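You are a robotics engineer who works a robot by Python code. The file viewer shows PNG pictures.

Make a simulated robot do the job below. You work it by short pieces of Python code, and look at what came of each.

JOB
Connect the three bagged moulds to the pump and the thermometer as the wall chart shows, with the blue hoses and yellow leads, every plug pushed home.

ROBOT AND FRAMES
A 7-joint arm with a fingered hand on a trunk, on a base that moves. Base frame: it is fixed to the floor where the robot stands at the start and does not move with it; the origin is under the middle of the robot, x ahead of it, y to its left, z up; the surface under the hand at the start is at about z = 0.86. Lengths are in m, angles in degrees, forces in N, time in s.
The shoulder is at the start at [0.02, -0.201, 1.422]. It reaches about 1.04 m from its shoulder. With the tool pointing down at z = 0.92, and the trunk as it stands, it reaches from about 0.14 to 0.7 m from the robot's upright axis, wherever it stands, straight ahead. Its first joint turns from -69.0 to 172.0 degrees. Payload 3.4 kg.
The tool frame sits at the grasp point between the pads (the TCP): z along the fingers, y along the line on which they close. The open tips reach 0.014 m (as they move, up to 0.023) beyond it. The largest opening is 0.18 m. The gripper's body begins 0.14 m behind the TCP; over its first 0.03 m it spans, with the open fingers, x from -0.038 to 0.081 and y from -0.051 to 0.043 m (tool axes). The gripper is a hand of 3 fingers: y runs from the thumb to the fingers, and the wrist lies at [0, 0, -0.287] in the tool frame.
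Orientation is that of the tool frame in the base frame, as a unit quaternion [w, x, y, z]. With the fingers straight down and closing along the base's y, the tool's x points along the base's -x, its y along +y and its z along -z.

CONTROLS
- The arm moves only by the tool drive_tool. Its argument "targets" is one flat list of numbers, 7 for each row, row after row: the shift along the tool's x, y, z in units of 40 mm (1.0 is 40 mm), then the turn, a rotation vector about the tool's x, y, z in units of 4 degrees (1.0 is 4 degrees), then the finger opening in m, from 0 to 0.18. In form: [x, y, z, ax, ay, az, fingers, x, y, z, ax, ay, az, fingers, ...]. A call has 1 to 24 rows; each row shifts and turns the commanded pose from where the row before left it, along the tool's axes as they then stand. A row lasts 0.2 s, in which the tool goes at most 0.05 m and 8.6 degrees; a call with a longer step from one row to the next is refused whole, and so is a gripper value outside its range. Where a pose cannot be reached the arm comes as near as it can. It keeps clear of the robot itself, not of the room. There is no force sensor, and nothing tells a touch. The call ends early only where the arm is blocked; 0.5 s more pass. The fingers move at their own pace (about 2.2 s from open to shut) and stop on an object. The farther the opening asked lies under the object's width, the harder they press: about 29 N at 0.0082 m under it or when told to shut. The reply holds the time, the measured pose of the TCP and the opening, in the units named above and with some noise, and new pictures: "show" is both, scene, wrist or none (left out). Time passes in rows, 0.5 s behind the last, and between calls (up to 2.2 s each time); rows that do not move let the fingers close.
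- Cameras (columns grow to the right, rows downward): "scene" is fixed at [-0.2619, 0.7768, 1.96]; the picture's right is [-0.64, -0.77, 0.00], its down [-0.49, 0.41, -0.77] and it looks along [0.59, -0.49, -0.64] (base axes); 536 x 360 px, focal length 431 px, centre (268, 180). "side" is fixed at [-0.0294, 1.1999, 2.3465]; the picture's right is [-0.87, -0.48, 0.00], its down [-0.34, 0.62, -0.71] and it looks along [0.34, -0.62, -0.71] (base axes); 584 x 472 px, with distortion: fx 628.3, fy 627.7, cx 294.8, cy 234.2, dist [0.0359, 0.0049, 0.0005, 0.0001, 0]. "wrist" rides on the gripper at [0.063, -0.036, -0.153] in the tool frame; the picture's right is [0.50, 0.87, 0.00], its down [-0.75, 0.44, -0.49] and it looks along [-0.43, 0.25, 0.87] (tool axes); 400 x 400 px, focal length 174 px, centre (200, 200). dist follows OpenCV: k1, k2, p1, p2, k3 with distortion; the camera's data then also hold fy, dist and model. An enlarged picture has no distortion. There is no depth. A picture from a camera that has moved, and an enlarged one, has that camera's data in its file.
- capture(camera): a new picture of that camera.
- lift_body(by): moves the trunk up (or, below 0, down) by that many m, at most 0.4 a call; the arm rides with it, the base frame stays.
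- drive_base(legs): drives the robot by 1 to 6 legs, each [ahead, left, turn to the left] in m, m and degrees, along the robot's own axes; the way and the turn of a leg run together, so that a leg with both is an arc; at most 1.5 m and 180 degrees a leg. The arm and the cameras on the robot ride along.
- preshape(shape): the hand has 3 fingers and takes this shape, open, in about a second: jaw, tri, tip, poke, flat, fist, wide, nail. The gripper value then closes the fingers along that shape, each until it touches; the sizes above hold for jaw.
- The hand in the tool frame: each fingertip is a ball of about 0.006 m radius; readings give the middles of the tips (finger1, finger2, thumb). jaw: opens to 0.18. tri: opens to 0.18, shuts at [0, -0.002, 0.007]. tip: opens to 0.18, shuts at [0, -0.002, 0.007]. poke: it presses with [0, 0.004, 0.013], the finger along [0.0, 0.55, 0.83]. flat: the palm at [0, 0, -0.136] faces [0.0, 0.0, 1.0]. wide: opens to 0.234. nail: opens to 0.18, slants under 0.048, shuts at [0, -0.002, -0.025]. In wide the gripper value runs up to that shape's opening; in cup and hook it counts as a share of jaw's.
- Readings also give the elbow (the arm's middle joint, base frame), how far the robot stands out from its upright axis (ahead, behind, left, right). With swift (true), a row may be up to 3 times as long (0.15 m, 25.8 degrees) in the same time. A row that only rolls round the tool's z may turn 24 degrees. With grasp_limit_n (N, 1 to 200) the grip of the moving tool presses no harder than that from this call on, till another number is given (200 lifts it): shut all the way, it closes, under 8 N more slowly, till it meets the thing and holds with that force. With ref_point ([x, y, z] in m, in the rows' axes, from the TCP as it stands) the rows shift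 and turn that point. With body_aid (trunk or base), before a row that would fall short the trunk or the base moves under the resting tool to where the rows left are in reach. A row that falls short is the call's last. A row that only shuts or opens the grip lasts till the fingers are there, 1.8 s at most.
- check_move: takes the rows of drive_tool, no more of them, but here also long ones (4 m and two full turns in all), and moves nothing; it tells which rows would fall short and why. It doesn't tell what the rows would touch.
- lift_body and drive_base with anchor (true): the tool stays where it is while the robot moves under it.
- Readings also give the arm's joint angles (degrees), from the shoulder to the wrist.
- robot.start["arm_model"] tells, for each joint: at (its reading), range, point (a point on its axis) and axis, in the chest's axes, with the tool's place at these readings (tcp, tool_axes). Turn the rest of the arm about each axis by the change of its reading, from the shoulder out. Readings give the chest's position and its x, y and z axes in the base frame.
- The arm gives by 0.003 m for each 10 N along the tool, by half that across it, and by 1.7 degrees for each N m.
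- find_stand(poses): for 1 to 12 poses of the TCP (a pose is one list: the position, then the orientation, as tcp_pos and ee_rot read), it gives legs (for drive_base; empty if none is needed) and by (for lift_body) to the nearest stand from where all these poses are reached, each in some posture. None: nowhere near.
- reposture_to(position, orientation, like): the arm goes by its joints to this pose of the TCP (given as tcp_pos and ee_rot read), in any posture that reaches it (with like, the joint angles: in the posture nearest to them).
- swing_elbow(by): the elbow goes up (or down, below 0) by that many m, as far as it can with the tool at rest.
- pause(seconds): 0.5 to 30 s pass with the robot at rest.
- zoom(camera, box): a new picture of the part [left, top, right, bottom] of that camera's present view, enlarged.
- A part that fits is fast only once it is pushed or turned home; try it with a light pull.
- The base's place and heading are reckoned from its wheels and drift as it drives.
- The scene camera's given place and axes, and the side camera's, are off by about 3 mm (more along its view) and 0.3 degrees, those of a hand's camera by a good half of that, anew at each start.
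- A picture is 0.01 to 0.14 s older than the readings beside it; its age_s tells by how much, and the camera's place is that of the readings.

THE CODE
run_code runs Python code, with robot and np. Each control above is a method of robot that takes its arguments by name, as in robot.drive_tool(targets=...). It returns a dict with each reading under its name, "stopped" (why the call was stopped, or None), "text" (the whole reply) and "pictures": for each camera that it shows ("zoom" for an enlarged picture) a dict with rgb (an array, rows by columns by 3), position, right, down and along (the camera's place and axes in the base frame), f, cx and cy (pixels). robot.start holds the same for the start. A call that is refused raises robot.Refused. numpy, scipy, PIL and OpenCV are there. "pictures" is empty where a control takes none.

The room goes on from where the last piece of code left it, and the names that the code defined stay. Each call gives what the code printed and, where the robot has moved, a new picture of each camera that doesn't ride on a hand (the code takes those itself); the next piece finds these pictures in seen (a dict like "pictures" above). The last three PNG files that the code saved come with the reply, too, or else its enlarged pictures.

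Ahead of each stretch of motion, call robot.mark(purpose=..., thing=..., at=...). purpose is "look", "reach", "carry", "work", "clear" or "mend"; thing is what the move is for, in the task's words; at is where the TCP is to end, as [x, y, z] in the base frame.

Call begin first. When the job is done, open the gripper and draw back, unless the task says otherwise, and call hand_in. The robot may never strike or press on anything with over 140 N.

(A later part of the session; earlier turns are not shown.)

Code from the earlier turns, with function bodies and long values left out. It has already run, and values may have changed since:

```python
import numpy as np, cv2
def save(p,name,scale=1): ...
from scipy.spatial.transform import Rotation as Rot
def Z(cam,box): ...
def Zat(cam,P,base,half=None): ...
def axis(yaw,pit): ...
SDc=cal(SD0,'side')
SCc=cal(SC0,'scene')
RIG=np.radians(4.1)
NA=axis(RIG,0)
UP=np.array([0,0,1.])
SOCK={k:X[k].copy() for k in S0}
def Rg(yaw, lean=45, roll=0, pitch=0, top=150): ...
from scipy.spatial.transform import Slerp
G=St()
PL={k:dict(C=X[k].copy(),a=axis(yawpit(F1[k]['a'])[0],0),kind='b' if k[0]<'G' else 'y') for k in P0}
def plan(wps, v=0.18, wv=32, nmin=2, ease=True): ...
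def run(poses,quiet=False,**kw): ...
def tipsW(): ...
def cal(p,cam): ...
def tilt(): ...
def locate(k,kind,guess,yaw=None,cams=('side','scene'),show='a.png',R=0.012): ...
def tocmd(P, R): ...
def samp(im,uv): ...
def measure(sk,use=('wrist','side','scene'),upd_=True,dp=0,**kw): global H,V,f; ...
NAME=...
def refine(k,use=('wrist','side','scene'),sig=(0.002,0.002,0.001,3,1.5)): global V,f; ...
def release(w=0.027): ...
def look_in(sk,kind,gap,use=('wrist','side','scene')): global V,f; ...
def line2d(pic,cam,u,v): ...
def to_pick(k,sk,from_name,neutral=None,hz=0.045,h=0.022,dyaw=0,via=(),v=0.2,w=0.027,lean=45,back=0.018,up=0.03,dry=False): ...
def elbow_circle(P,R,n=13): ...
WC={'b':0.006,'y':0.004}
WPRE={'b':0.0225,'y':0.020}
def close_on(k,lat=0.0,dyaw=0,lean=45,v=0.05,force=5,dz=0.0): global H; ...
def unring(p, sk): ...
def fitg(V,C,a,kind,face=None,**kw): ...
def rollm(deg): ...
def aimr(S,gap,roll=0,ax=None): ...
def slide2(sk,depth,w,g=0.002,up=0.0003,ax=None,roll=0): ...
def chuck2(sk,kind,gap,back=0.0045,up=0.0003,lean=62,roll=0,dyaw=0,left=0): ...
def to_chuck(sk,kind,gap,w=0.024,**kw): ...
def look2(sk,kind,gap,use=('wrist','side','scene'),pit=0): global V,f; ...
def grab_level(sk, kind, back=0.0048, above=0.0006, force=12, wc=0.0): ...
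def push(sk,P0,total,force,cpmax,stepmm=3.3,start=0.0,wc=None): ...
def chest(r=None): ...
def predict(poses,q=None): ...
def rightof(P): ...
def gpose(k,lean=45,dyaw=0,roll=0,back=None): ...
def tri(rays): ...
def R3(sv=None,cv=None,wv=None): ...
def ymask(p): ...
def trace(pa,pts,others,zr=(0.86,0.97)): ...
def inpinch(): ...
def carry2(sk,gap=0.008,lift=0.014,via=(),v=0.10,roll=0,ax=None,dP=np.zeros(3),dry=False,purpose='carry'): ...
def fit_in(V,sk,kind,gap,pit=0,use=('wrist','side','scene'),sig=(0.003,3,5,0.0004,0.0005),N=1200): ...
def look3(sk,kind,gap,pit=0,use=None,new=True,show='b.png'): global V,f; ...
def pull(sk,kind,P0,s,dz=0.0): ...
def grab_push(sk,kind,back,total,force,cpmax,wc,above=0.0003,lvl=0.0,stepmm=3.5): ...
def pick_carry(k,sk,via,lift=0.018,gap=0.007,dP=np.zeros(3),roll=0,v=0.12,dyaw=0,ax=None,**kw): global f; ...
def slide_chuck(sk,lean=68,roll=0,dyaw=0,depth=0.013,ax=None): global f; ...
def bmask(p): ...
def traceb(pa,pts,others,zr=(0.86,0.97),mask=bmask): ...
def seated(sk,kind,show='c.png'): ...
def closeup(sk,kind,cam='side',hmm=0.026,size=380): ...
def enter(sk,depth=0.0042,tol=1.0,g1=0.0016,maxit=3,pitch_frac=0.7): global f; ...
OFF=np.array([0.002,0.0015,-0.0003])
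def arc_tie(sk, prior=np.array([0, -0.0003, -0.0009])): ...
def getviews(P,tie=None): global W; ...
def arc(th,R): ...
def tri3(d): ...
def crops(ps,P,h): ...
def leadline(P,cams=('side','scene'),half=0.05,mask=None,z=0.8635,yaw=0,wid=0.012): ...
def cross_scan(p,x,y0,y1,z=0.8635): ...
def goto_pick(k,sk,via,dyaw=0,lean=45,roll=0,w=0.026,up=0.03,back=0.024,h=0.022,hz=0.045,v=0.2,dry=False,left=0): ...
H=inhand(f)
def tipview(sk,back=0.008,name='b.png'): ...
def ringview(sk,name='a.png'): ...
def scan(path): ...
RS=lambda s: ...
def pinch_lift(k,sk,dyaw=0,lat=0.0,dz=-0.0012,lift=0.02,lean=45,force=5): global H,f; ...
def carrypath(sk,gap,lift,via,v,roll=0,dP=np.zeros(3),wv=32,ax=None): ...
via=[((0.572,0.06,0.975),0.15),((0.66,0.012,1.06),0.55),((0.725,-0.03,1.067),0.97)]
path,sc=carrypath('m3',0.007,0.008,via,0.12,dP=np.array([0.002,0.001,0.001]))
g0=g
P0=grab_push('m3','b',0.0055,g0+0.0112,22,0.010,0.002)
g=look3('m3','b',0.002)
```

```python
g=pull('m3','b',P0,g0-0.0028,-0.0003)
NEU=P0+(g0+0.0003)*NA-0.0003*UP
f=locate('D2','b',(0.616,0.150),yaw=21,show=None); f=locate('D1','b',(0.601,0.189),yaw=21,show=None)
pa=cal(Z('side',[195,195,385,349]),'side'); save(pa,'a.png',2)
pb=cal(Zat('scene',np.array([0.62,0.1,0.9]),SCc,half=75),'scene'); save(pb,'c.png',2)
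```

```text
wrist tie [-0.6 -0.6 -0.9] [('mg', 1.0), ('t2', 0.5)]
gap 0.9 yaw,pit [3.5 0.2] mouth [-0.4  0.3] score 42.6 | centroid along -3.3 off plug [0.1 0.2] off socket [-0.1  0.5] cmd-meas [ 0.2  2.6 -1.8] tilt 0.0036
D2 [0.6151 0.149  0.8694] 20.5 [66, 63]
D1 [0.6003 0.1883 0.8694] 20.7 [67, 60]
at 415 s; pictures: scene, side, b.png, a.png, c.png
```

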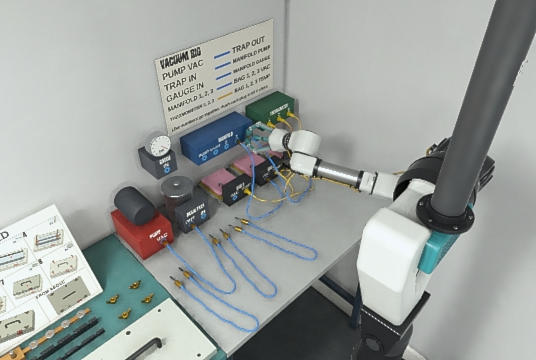

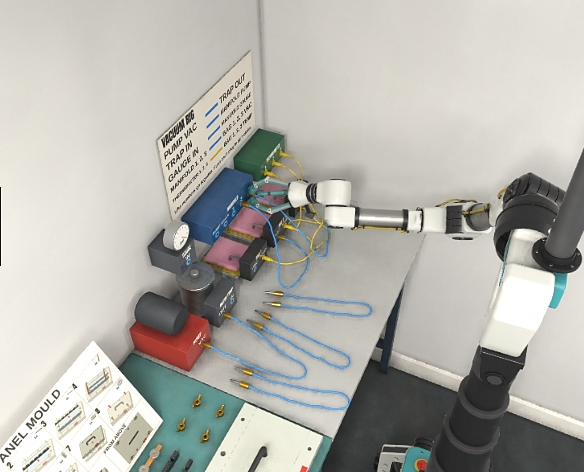

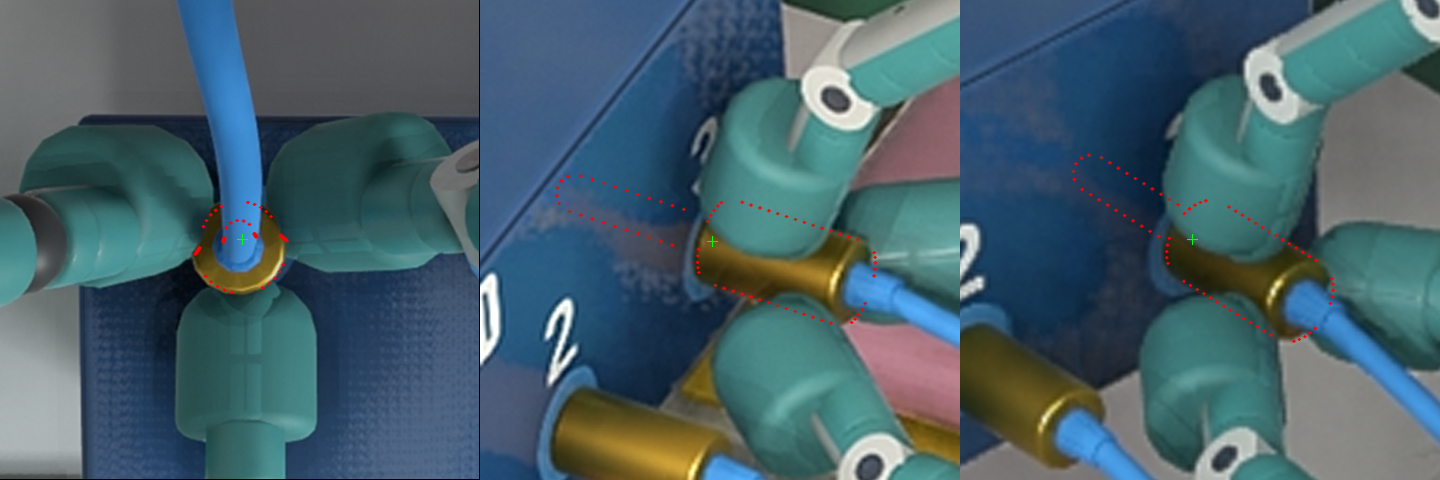

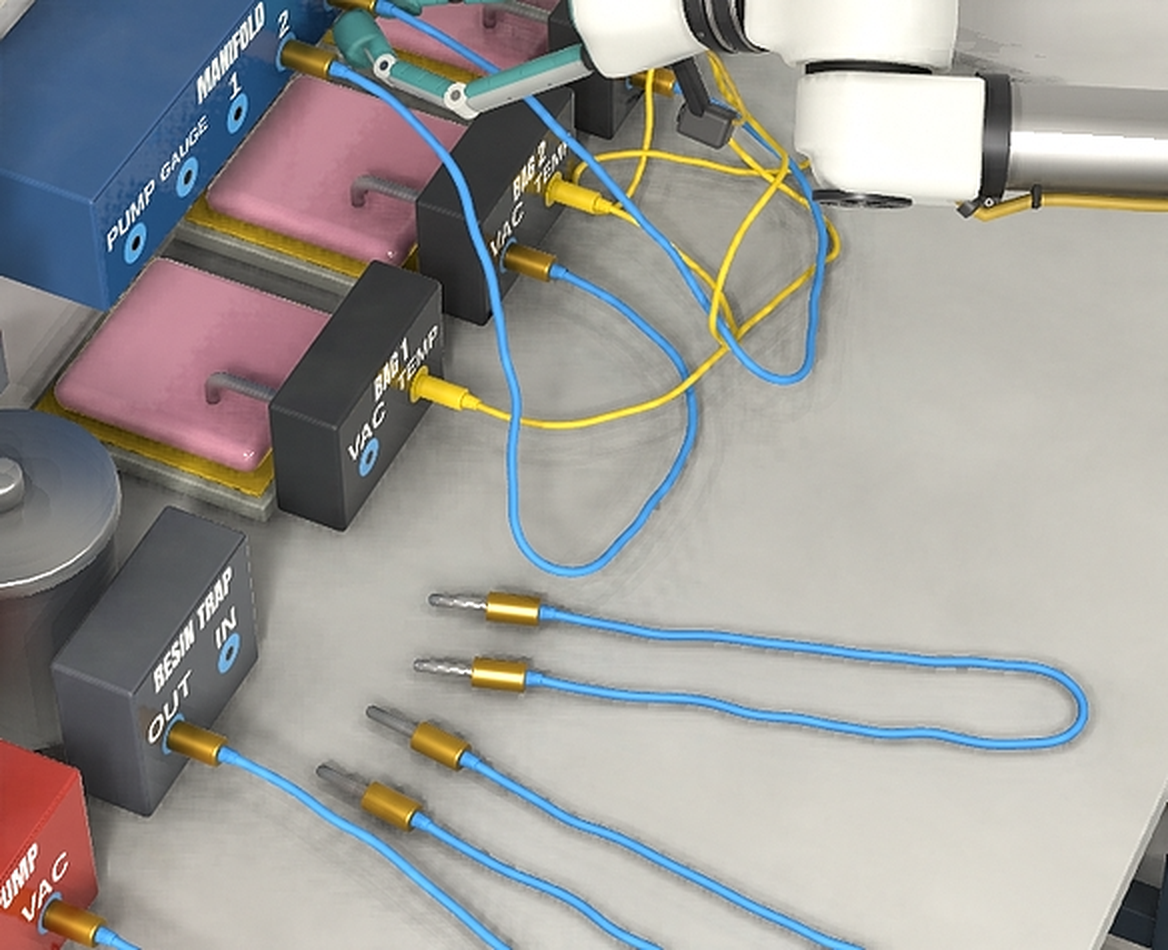

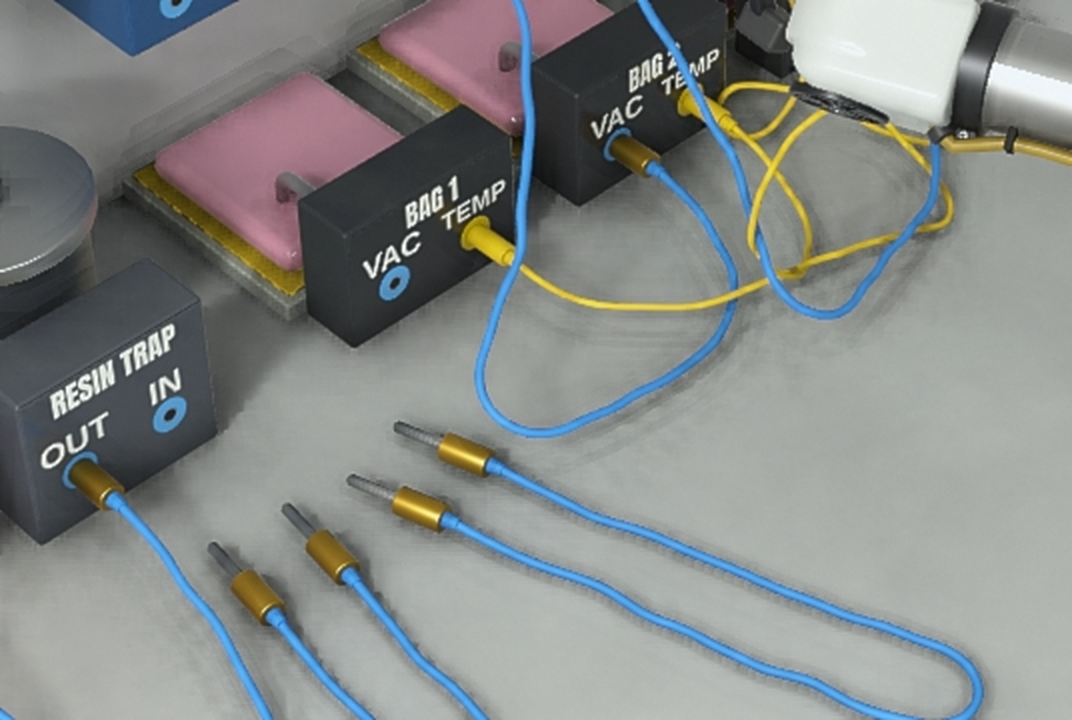

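```python
pw=robot.capture(camera='wrist')['pictures']['wrist']
Fp=traceb(pa,[(465,200),(492,290),(506,360),(516,405),(512,460),(513,510),(522,545),(545,567),(575,572),(605,558),(630,528),(660,497),(685,455),(693,410)],[pb],zr=(0.86,1.05),mask=bmask)
```

```text
(465, 200) [(0.706, 0.034, 1.011), (0.706, 0.034, 1.011), (0.706, 0.035, 1.011), (0.706, 0.035, 1.012), (0.706, 0.035, 1.012), (0.705, 0.035, 1.012), (0.705, 0.036, 1.013), (0.705, 0.036, 1.013), (0.705, 0.036, 1.013)]
(492, 290) [(0.679, 0.056, 0.98)]
(506, 360) [(0.658, 0.078, 0.96)]
(516, 405) [(0.647, 0.089, 0.944)]
(512, 460) [(0.636, 0.112, 0.931)]
(513, 510) [(0.625, 0.129, 0.918)]
(522, 545) [(0.615, 0.139, 0.907)]
(545, 567) [(0.617, 0.114, 0.864), (0.614, 0.119, 0.871), (0.605, 0.134, 0.891)]
(575, 572) [(0.59, 0.13, 0.892), (0.587, 0.135, 0.899), (0.584, 0.14, 0.906), (0.582, 0.145, 0.912), (0.579, 0.15, 0.919), (0.576, 0.154, 0.924)]
(605, 558) [(0.583, 0.113, 0.889), (0.536, 0.195, 1.0)]
(630, 528) [(0.584, 0.085, 0.882), (0.516, 0.21, 1.047)]
(660, 497) [(0.578, 0.065, 0.89)]
(685, 455) [(0.583, 0.028, 0.883)]
(693, 410) [(0.596, -0.004, 0.879)]
at 415 s; pictures: none, as the robot has not moved
```

```python
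robot.mark(purpose='clear',thing=NAME['m3'],at=[float(x) for x in NEU+0.028*UP-0.022*NA])
run([(NEU,G.cR.copy(),G.cw),(NEU,G.cR.copy(),0.026)],quiet=True,grasp_limit_n=5)
Pg,Rp=gpose('D2',45,0,0,back=0.0035); aD=PL['D2']['a']; Ph=Pg-0.010*aD+0.024*UP+OFF
Rs=Slerp([0,1],Rot.from_matrix([G.cR,Rp])); RS=lambda s:Rs([s]).as_matrix()[0]
wps=[(G.cp+0.03*UP-0.024*NA,RS(0.1),0.026),(np.array([0.71,0.05,1.095]),RS(0.45),0.034),(np.array([0.62,0.138,1.02]),RS(0.9),0.04),(Ph+0.045*UP,Rp,0.04),(Ph,Rp,0.04)]
path=plan(wps,v=0.17); print(len(path),scan(path))
robot.mark(purpose='reach',thing=NAME['v1'],at=[float(x) for x in Ph])
r=run(path+[path[-1]]); print(r['stands out'])
refine('D2')
pa=cal(Zat('side',PL['D2']['C']+0.03*UP,SDc,half=55),'side'); save(pa,'a.png',1.6)
pw=robot.capture(camera='wrist')['pictures']['wrist']; save(pw,'c.png',2)
```

```text
14 (0.46496299999999996, 0.379103, array([ 13. ,  38.2, -44.7, 104.9,   7.2, -50.1, -17.3]), array([ 0.134, -0.157,  1.119]), array([ 22. ,  45.8,  44.7, 117.6,  14.2,  62.5,  17.4]))
t 420.0 tcp [0.6027 0.1428 0.8996] lag mm (axis,left,up) [-1.8 -2.8 -2.3] rot [-0.15 -0.27 -0.39] w 0.0394
   tips r [25.5 27.1 26.8] z [7.9 7.3 7.3] q [12.1, 37.9, -44.3, 105.6, 5.8, -50.5, -16.8] elbow [0.1305, -0.1566, 1.1154]
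[0.649, 0.278, 0.256, 0.51]
wrist tie [-0.2 -0.4  0.6] [('v1', 1.0), ('y1', 0.6), ('tin', 1.0), ('mp', 1.0)]
C [0.6154 0.149  0.8695] yaw,pitch [20.7 -0.2] score 92.3 | plug - pinch [ 18.5   0.7 -18.3]
moved [ 0.3 -0.1  0.1]
at 420 s; pictures: scene, side, b.png, a.png, c.png
```

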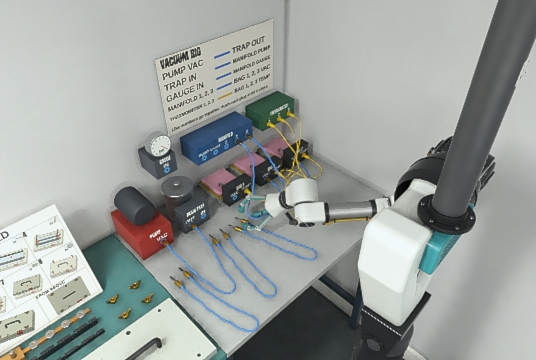

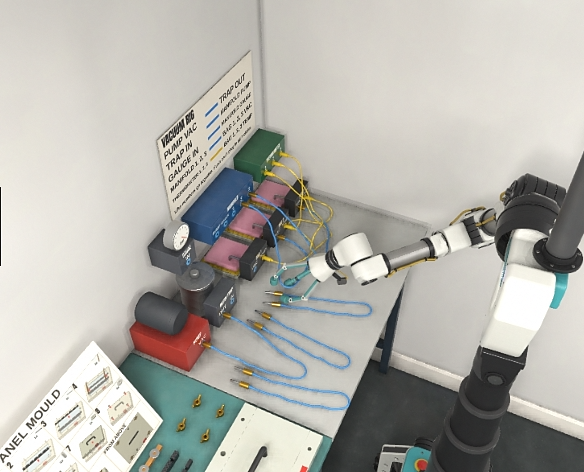

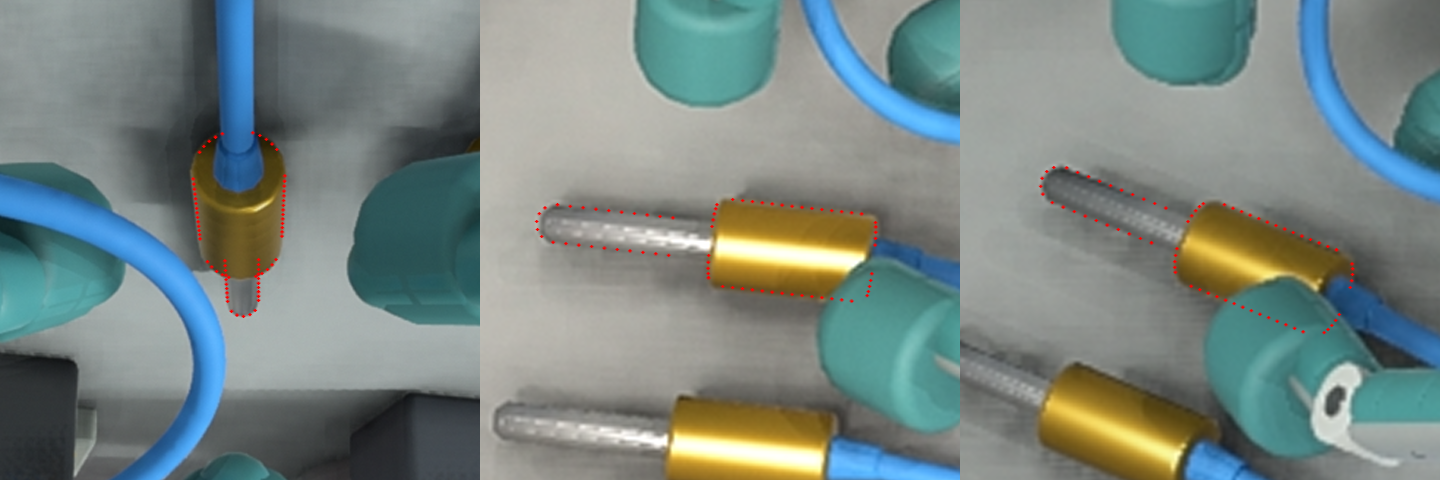

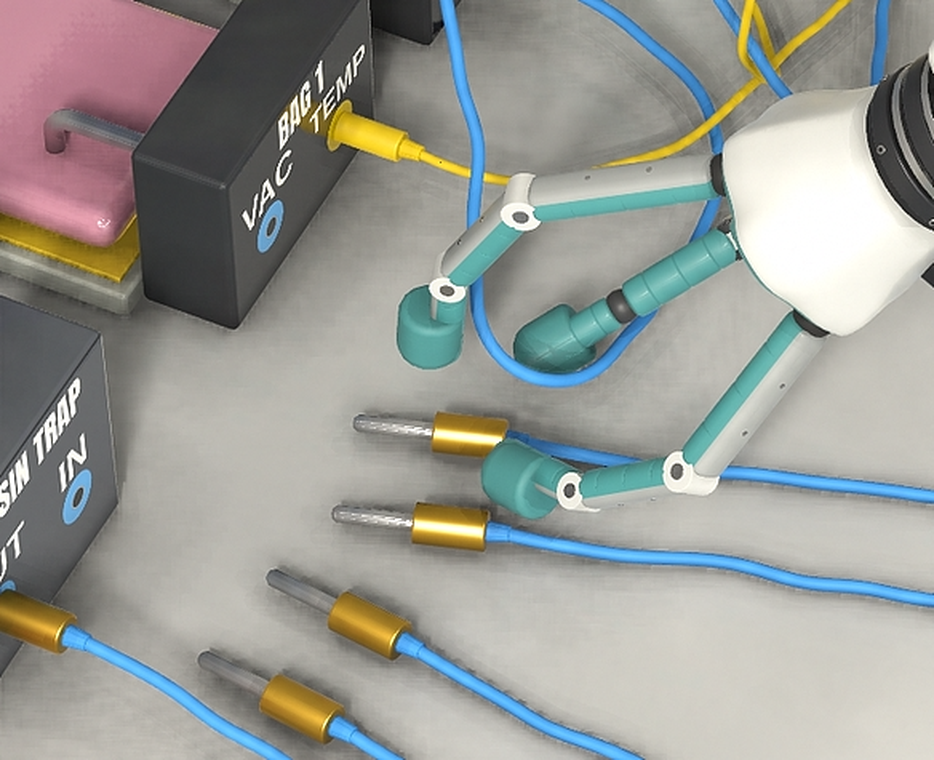

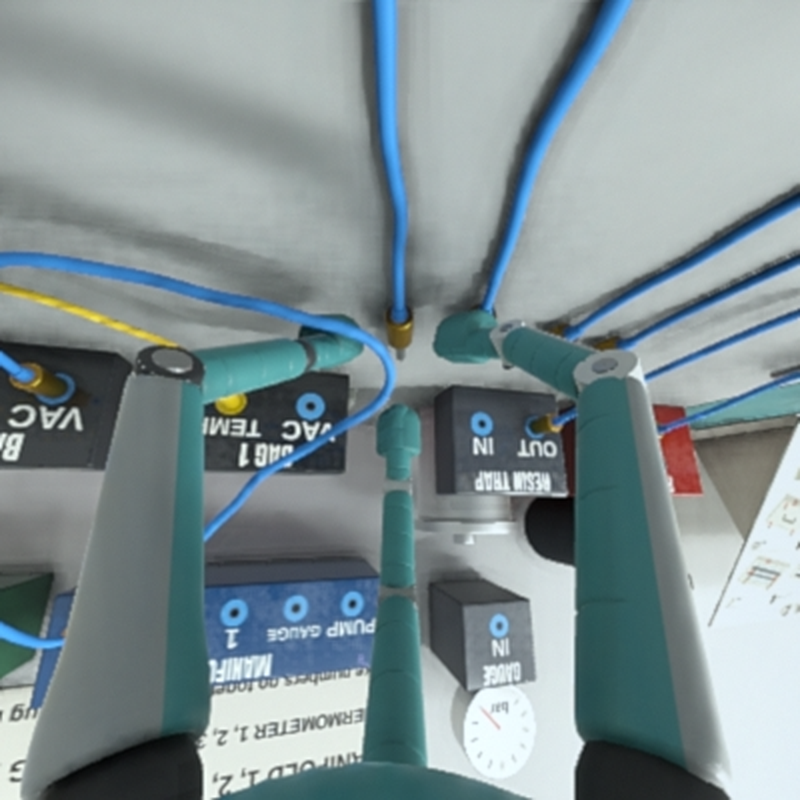

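```python
def pinch_lift(k,sk,dyaw=0,lat=0.0,dz=-0.0014,lift=0.02,lean=45,force=5,w1=0.026):
    global H,f
    kind='b'; wpre=WPRE[kind]; wc=WC[kind]
    Pg,Rp=gpose(k,lean,dyaw,0,back=0.0035); Pg=Pg+lat*np.cross(UP,PL[k]['a']); Pc,Rc=tocmd(Pg,Rp)
    path=plan([(Pc+0.011*UP-0.002*PL[k]['a'],Rc,w1),(Pc+0.0008*UP,Rc,wpre)],v=0.05)
    Pd=Pc+dz*UP
    robot.mark(purpose='reach',thing=NAME[sk],at=[float(x) for x in Pd])
    t0=tilt(); r=run(path+[(Pd,Rc,wpre),(Pd,Rc,wc),(Pd,Rc,wc)],grasp_limit_n=force); print('tilt',t0,tilt(),'tips z',(np.array(tipsW())[:,2]-0.8694).round(4))
    H=dict(C=Rp.T@(PL[k]['C']-Pg+0.001*PL[k]['a']),a=Rp.T@PL[k]['a'],kind=kind)
    robot.mark(purpose='carry',thing=NAME[sk],at=[float(x) for x in SOCK[sk]-0.05*NA])
    r=run(plan([(G.cp+(lift-dz)*UP,G.cR,G.cw)],v=0.055))
    f=measure(None,show='b.png',sig=(0.002,0.002,0.002,4,5)); inpinch()
    return G.w>0.0115 and f['C'][2]>0.8694+0.6*lift
ok=pinch_lift('D2','v1',lift=0.018); print(ok)
path,sc=carrypath('v1',0.007,0.003,[((0.64,0.118,0.903),0.8)],0.08,dP=np.array([0.001,0.001,0.0005]))
if ok:
    r=run(path+[path[-1]]); print(r['stands out'],tilt())
    f=measure('v1',sig=(0.003,0.002,0.002,5,6),show='a.png'); inpinch()
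    pa=cal(Zat('side',SOCK['v1']-0.06*NA+0.02*UP,SDc,half=55),'side'); save(pa,'c.png',1.6)
```

```text
t 422.5 tcp [0.6126 0.1472 0.8772] lag mm (axis,left,up) [-2.3 -2.4  0.6] rot [-0.29 -0.63 -0.37] w 0.0142
   tips r [13.2 10.9 12.5] z [7.2 5.1 6.5] q [13.1, 35.8, -45.0, 100.2, 5.4, -46.9, -17.8] elbow [0.1341, -0.1412, 1.1104]
tilt 0.0024 0.002 tips z [-0.0007  0.012  -0.0011]
t 424.2 tcp [0.6138 0.147  0.8944] lag mm (axis,left,up) [-1.2 -2.7 -1.6] rot [-0.12 -0.3  -0.38] w 0.014
   tips r [13.2 10.9 12.5] z [7.2 5.1 6.5] q [13.7, 37.0, -44.9, 103.1, 6.8, -49.4, -17.9] elbow [0.1371, -0.1477, 1.1154]
wrist tie [ 0.1  0.2 -0. ] [('v1', 1.0), ('tin', 1.0), ('mp', 1.0), ('mg', 1.0)]
C [0.616  0.1494 0.8865] yaw,pitch [19.   0.8] score 68.5 | plug - pinch [ 2.4 -0.5 -1.4]
in hand change [-1.2 -0.2 -1.3] lean_eff 44.4 dw [-0.   0.1  0. ]
   plug-pinch [ 3.   0.2 -0.6] top finger-plug [ 9.4  0.1 12.7]
True
7 rows; end [0.669 0.113 0.902] (0.41417099999999996, 0.23817500000000003, array([ 18.7,  30.3, -41.3,  93.7,   3.3, -56. , -11.1]), array([ 0.166, -0.107,  1.106]), array([ 18.7,  36.7,  44.8, 102.5,   7.9,  56. ,  17.9]))
t 426.2 tcp [0.6675 0.1097 0.901 ] lag mm (axis,left,up) [-2.1 -3.1 -0.6] rot [-0.04 -0.38 -0.22] w 0.014
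   tips r [13.2 10.9 12.5] z [7.2 5.1 6.5] q [17.8, 30.3, -41.0, 94.9, 1.9, -56.5, -10.4] elbow [0.1614, -0.1073, 1.1034]
[0.7, 0.278, 0.256, 0.467] 0.0026
wrist tie [ 0.1  0.9 -0.4] [('y1', 0.5), ('tin', 0.79), ('m1', 1.0), ('mp', 1.0)]
C [0.6709 0.1109 0.8907] yaw,pitch [ 3.2 -0.6] score 59.7 | plug - pinch [ 2.8 -0.5 -1.7]
tip - socket [-5.8 -0.6 -1.3] front-socket [-35.8  -0.1  -1. ]
in hand change [ 0.3 -0.1 -0.3] lean_eff 45.0 dw [ 0.  -0.1  0.1]
   plug-pinch [ 3.3  0.2 -0.9] top finger-plug [ 8.9  0.3 13.2]
at 426 s; pictures: scene, side, b.png, a.png, c.png
```

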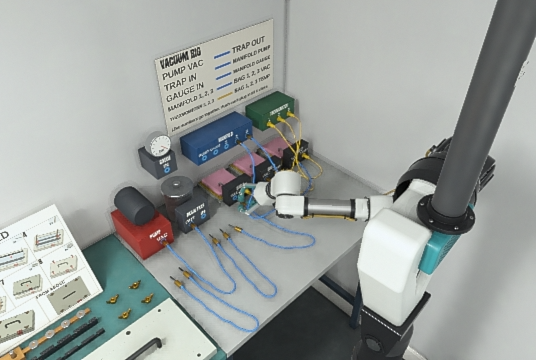

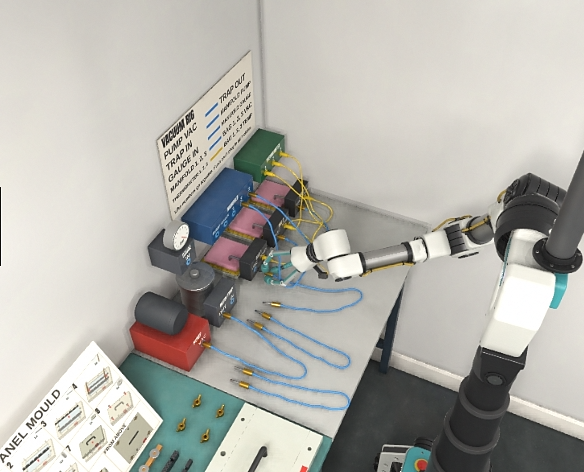

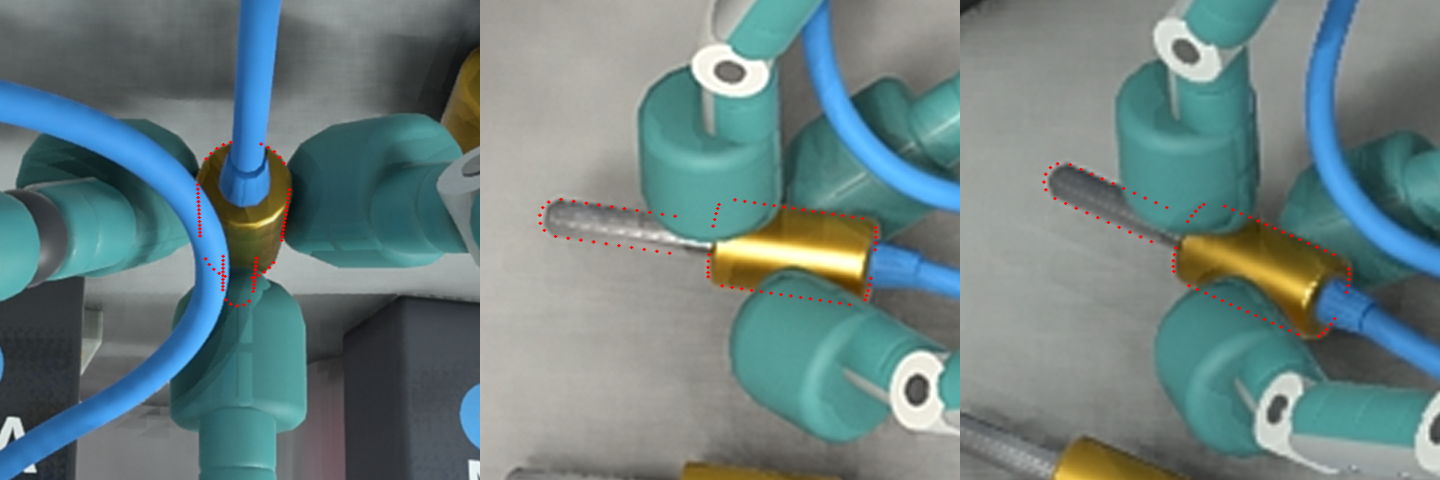

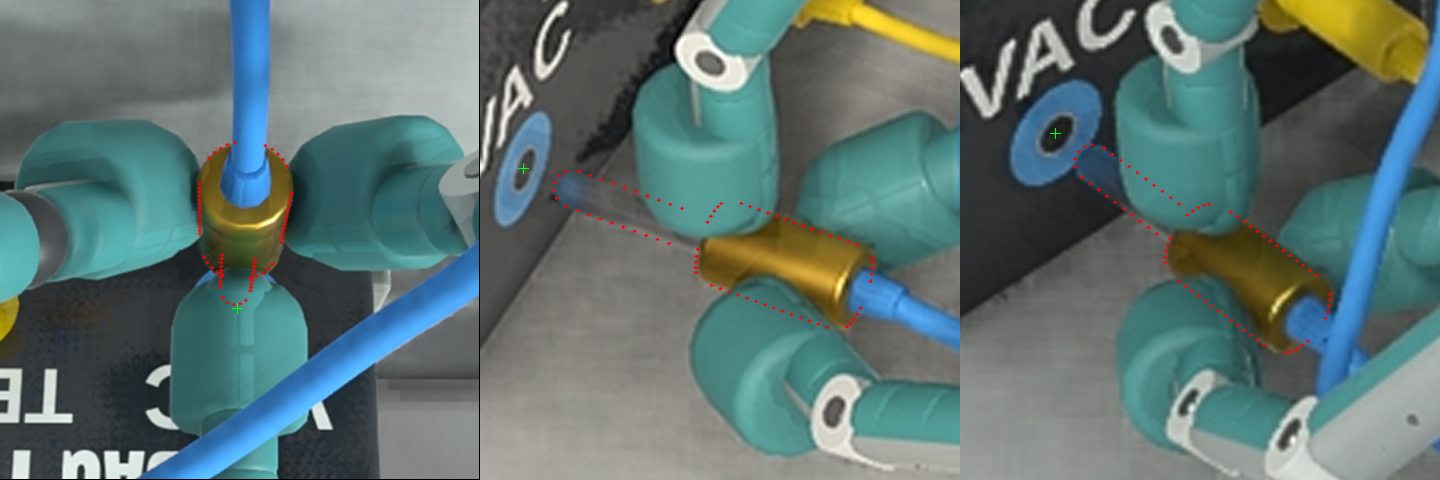

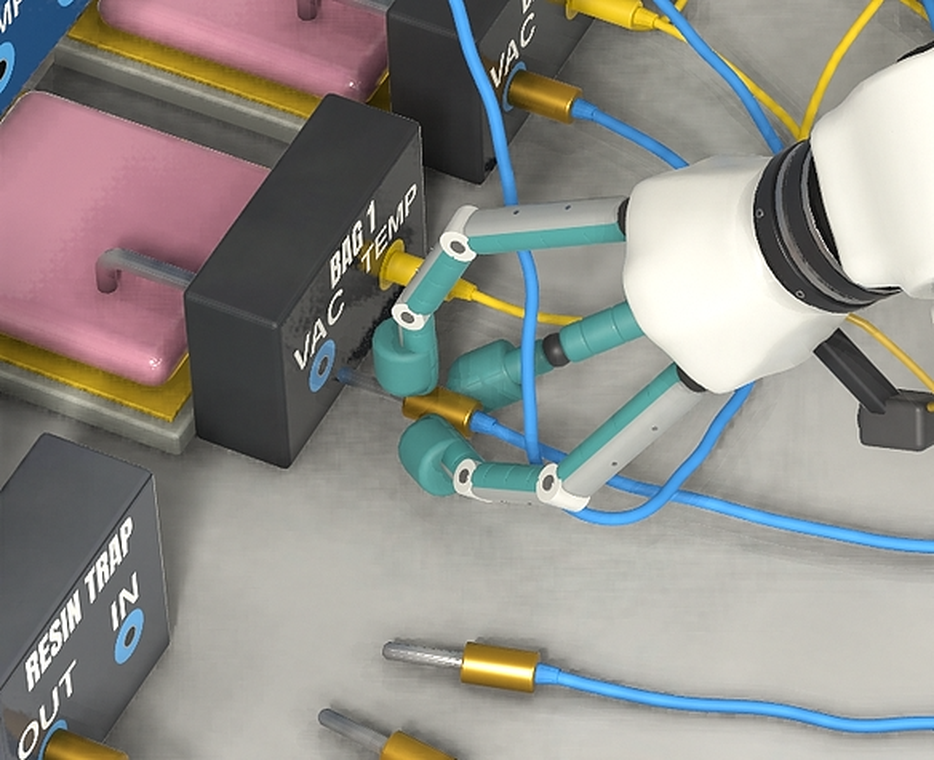

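```python
g=slide_chuck('v1',lean=62,roll=0,depth=0.0135)
```

```text
t 428.4 tcp [0.6867 0.1113 0.9017] lag mm (axis,left,up) [-2.  -2.7 -1.1] rot [-0.2  -0.28 -0.45] w 0.013
   tips r [12.7  7.7 12.5] z [6.8 6.7 6.5] q [20.0, 29.7, -41.4, 91.7, 3.0, -54.5, -11.9] elbow [0.174, -0.099, 1.1083]
0.0026
wrist tie [-0.9  0.6  0.2] [('tin', 1.0), ('m1', 1.0), ('mp', 1.0)]
C [0.6874 0.1118 0.8902] yaw,pitch [4.  1.9] score 52.7 | plug - pinch [ 0.7 -0.4 -4.2]
tip - socket [10.7 -0.2  0.1] front-socket [-19.3  -0.2  -0.9]
in hand change [-1.9  0.  -2.1] lean_eff 43.0 dw [-0.  -0.2  0. ]
   plug-pinch [ 1.2  0.2 -3.2] top finger-plug [ 9.   0.2 12.7]
t 431.0 tcp [0.6748 0.1117 0.8922] lag mm (axis,left,up) [-2.5 -1.8 -1.2] rot [-0.33  0.02 -0.21] w 0.0258
   tips r [18.4 18.8 19.1] z [7.8 8.  7. ] q [7.8, 23.1, -33.2, 85.3, -30.5, -35.2, 5.0] elbow [0.107, -0.0729, 1.0688]
[0.711, 0.278, 0.256, 0.423]
wrist tie [-0.3  0.5 -0.1] [('v1', 0.56), ('tin', 0.75), ('m1', 1.0), ('mp', 1.0)]
gap 19.1 yaw,pit [4.4 2. ] mouth [-0.1 -0.3] score 58.3 | centroid along -6.3 off plug [0.2 0.1] off socket [-0.1 -1.6] cmd-meas [2.2 2.6 0.1] tilt 0.0024
at 431 s; pictures: scene, side, a.png, b.png
```

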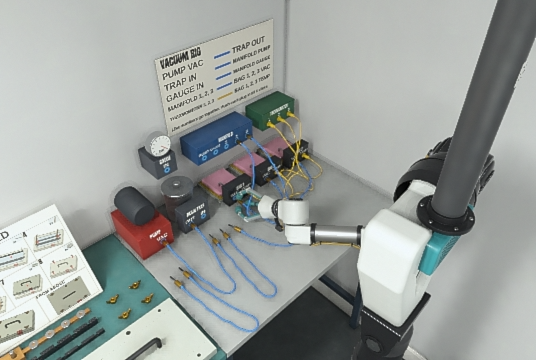

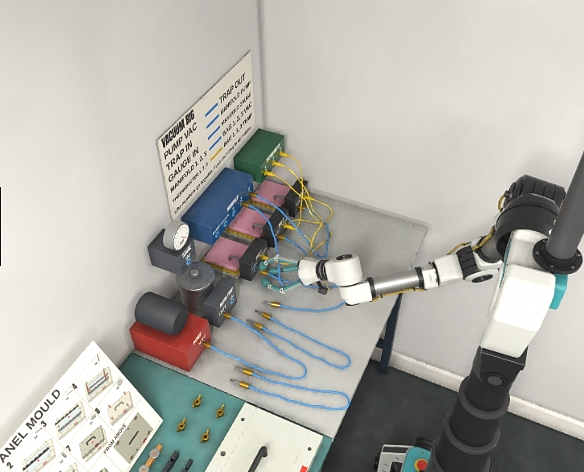

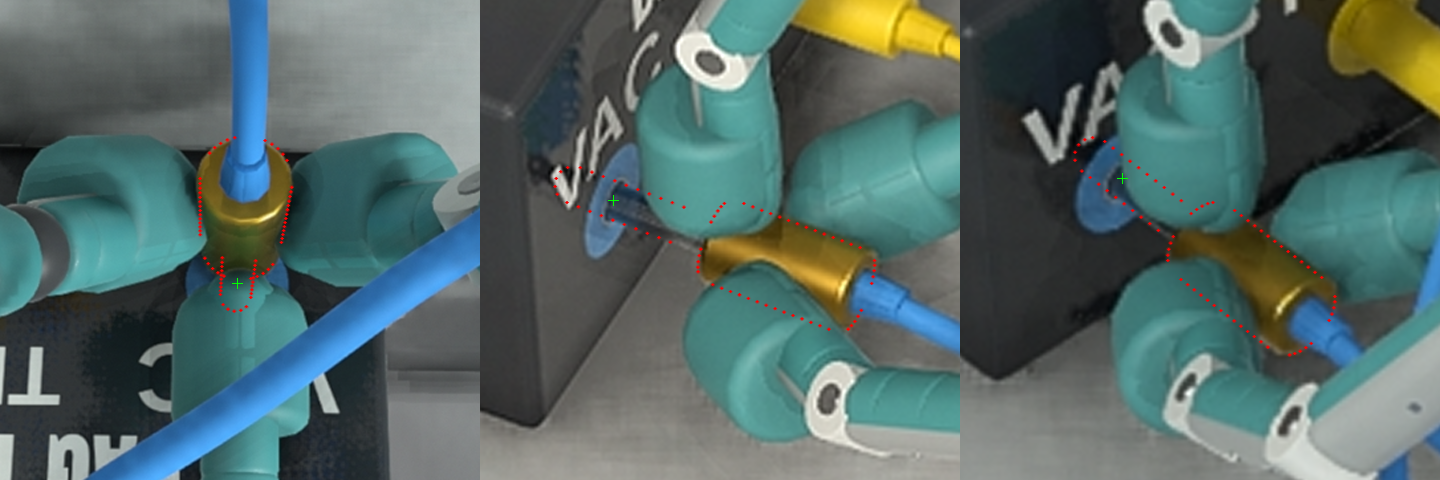

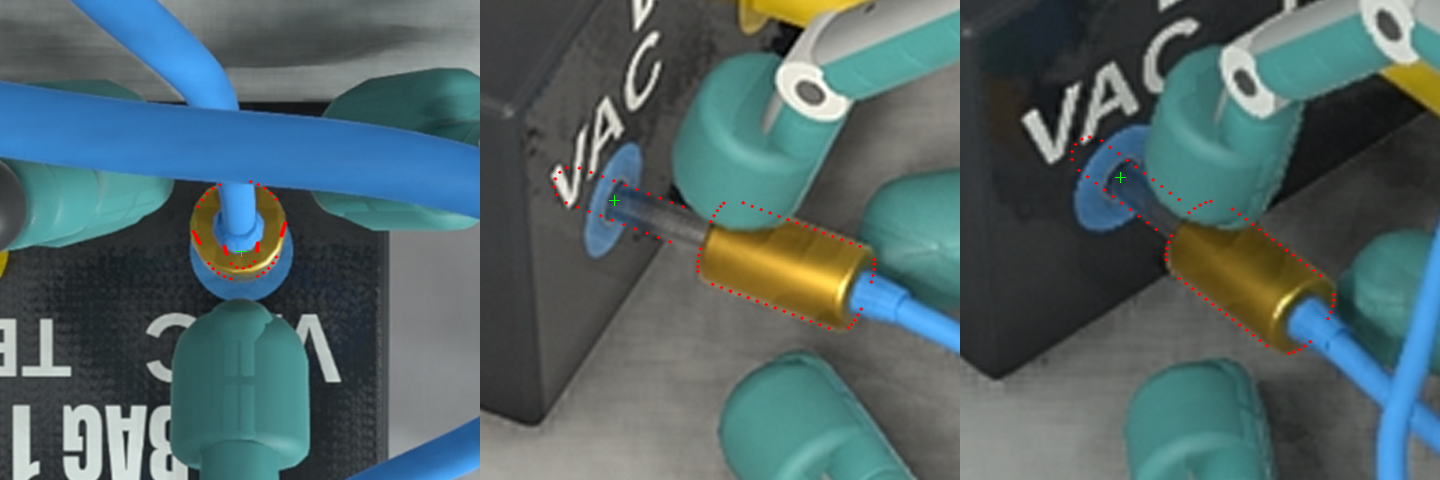

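```python
g0=g
P0=grab_push('v1','b',0.0055,g0+0.0112,22,0.010,0.002)
g=look3('v1','b',0.002)
```

```text
t 434.6 tcp [0.6984 0.113  0.8942] lag mm (axis,left,up) [-10.   -1.1   0.4] rot [-0.23 -0.44 -0.1 ] w 0.02
   tips r [12.5  9.  13. ] z [6.4 3.3 5.2] q [11.4, 22.0, -33.5, 80.8, -29.2, -33.4, 4.4] elbow [0.1238, -0.0599, 1.0719]
wrist tie [ 0.4 -0.4 -0.1] [('tin', 1.0), ('m1', 1.0), ('mp', 1.0)]
gap 0.7 yaw,pit [ 4.4 -2.3] mouth [-0.1  0. ] score 46.6 | centroid along -1.9 off plug [0.1 0.5] off socket [-0.1  1.2] cmd-meas [10.5  1.4 -2.2] tilt -0.001
at 435 s; pictures: scene, side, b.png
```

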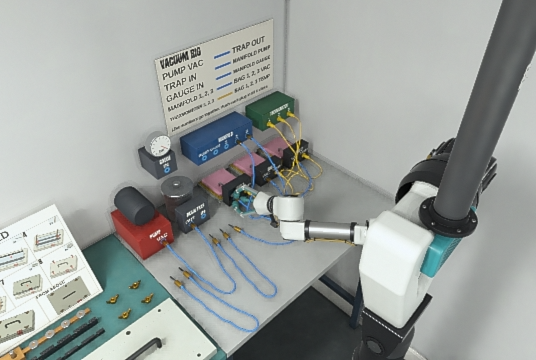

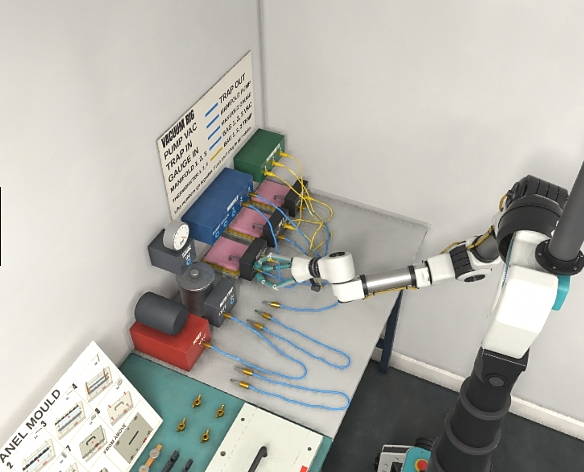

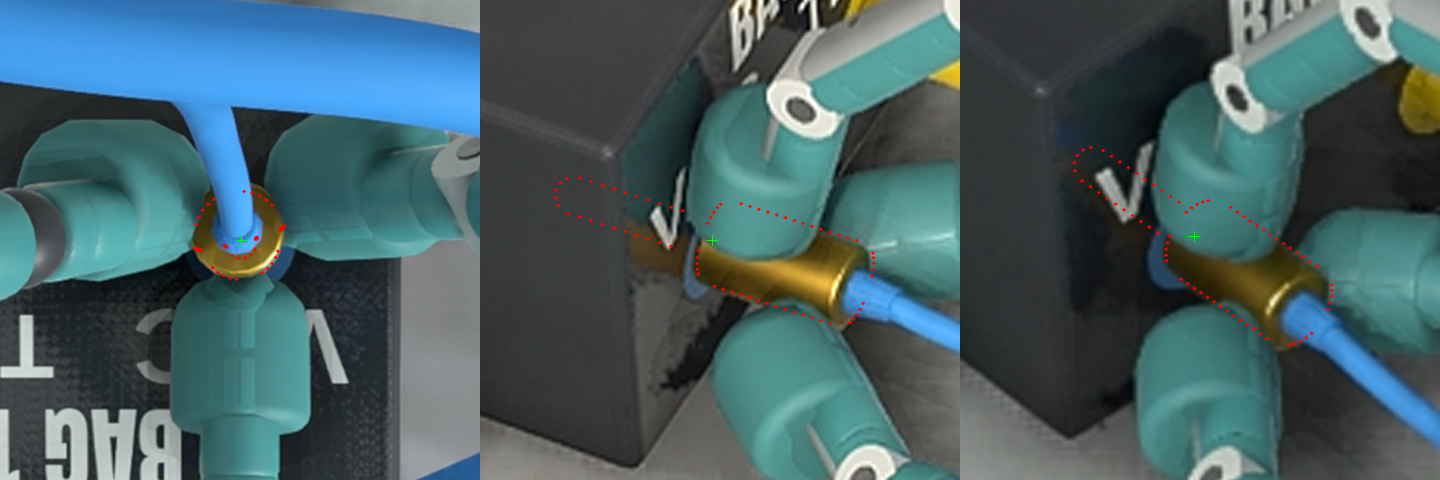

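```python
g=pull('v1','b',P0,g0-0.0022,-0.0003)
NEU=P0+(g0+0.001)*NA-0.0003*UP
f=locate('D1','b',(0.600,0.188),yaw=21,show=None)
pa=cal(Zat('side',SOCK['v1']-0.09*NA+0.02*UP,SDc,half=65),'side'); save(pa,'a.png',2)
pw=robot.capture(camera='wrist')['pictures']['wrist']; save(pw,'c.png',2)
```

```text
wrist tie [-0.6 -0.2  0.7] [('tin', 1.0), ('m1', 1.0), ('mp', 1.0)]
gap 0.6 yaw,pit [ 5.3 -0.6] mouth [0.2 0.1] score 44.8 | centroid along -3.5 off plug [0.5 0.8] off socket [0.4 1. ] cmd-meas [-1.4  2.2 -1.2] tilt 0.0028
D1 [0.6017 0.1907 0.8694] 14.8 [62, 67]
at 436 s; pictures: scene, side, b.png, a.png, c.png
```

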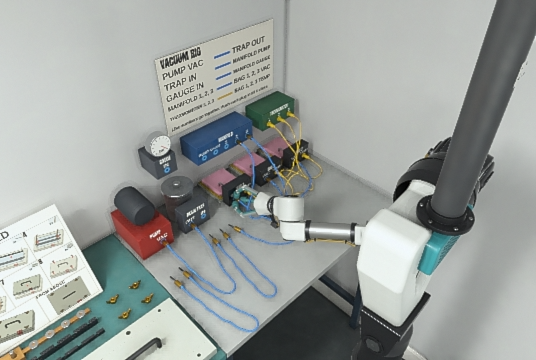

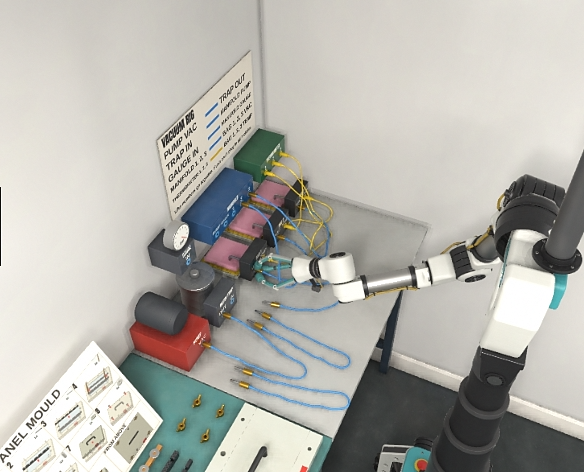

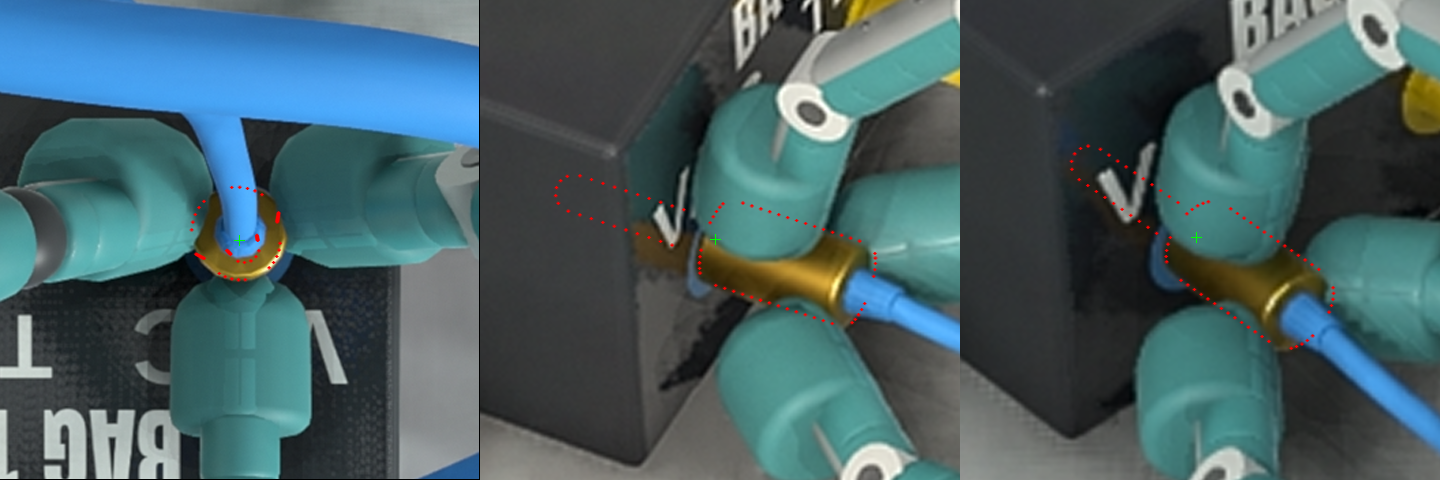

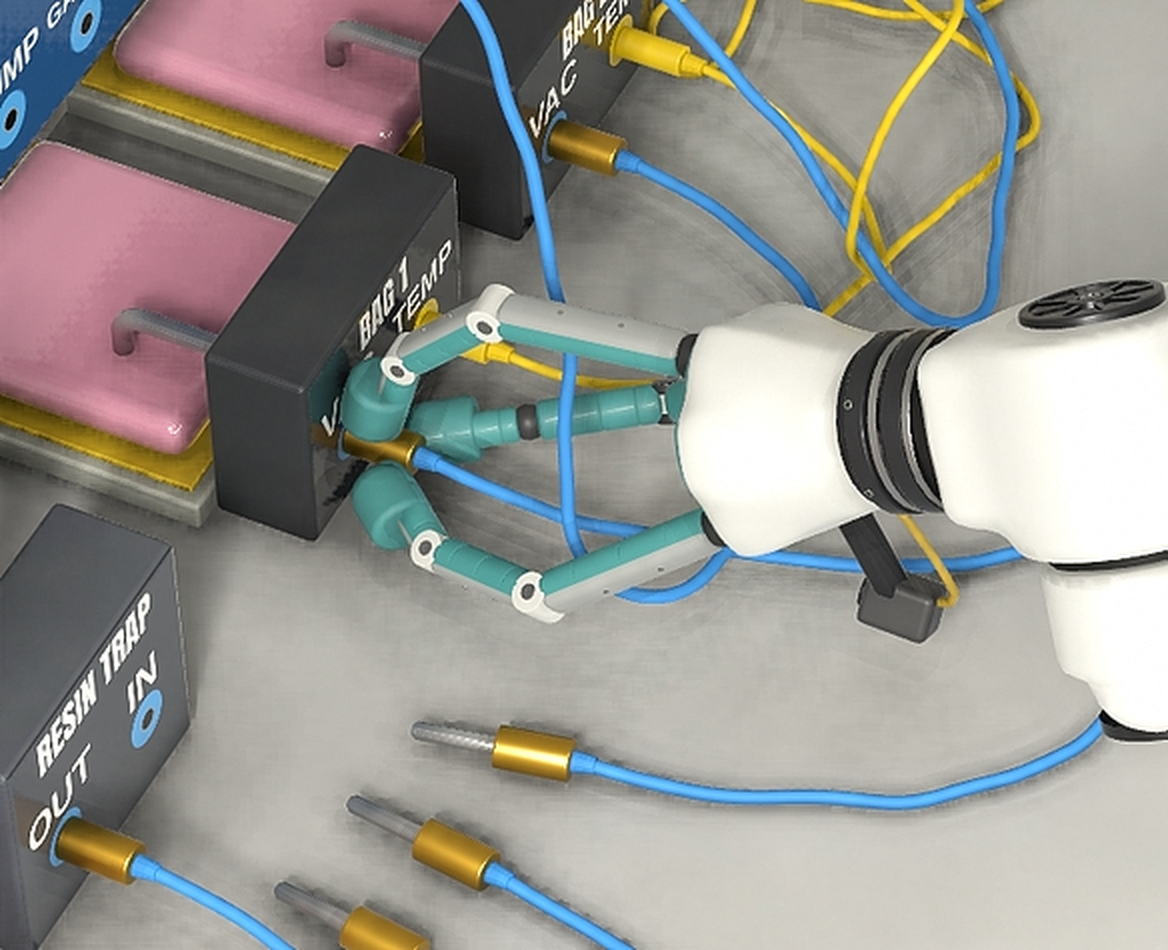

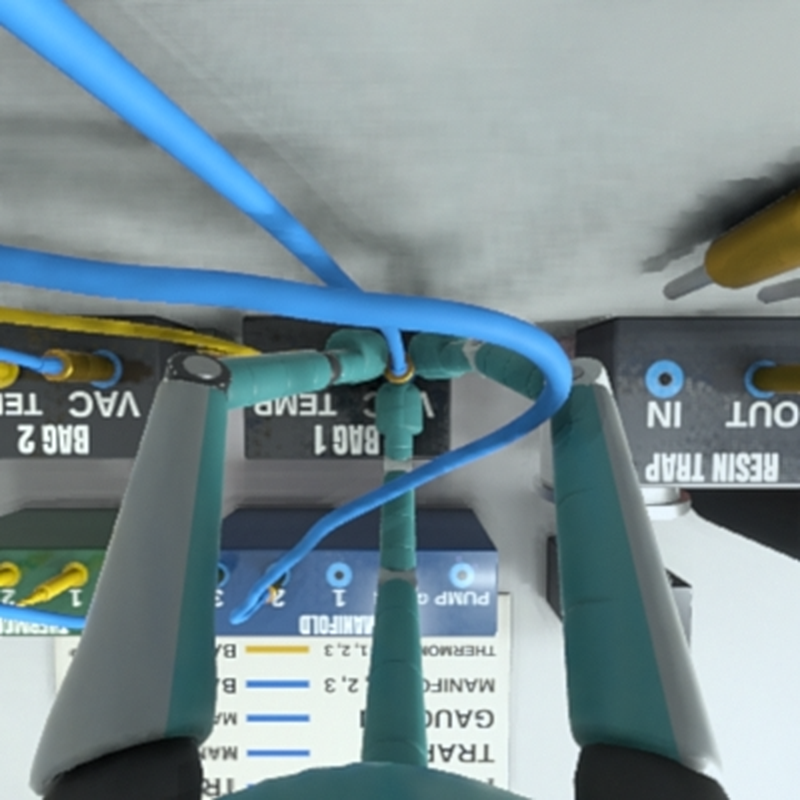

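```python
robot.mark(purpose='clear',thing=NAME['v1'],at=[0.604,0.143,0.935])
run([(NEU,G.cR.copy(),G.cw),(NEU,G.cR.copy(),0.026)],quiet=True,grasp_limit_n=5)
Pg,Rp=gpose('D1',45,0,0,back=0.0035); Ph=Pg-0.006*PL['D1']['a']+0.022*UP+OFF
R2=Rg(np.radians(18),45)
wps=[(np.array([0.672,0.114,0.909]),Rg(RIG,52),0.03),(np.array([0.635,0.130,0.909]),Rg(np.radians(13),46),0.04),(np.array([0.606,0.145,0.914]),R2,0.04),(np.array([0.598,0.156,0.942]),R2,0.034),(Ph+0.03*UP,Rp,0.026),(Ph,Rp,0.026)]
path=plan(wps,v=0.10); print(len(path),scan(path))
n=[i for i,p in enumerate(path) if p[0][2]>0.93][0]
robot.mark(purpose='reach',thing=NAME['m1'],at=[float(x) for x in Ph])
r=run(path+[path[-1]]); print(r['stands out'])
refine('D1')
pa=cal(Z('side',[195,195,385,349]),'side'); save(pa,'a.png',2)
```

```text
12 (0.421378, 0.234244, array([ 13.3,  30.6, -46.7, 103.8,  -2.1, -57.4, -10.4]), array([ 0.134, -0.11 ,  1.093]), array([ 14.7,  38.2,  46.7, 110.8,  21.2,  61.3,  15. ]))
t 440.1 tcp [0.5928 0.1885 0.8971] lag mm (axis,left,up) [-1.7 -1.2 -2.8] rot [-0.13  0.05 -0.26] w 0.0272
   tips r [18.9 19.5 20. ] z [7.  7.1 6.7] q [12.5, 29.8, -46.1, 104.4, -3.3, -58.4, -10.6] elbow [0.1281, -0.1065, 1.0888]
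[0.643, 0.278, 0.256, 0.459]
wrist tie [-1.1 -0.1 -0.2] [('tin', 1.0), ('mp', 1.0), ('mg', 1.0)]
C [0.6022 0.1906 0.8693] yaw,pitch [15.1 -0.4] score 89.2 | plug - pinch [ 11.4   0.5 -18.7]
moved [ 0.4 -0.2 -0.1]
at 440 s; pictures: scene, side, b.png, a.png
```

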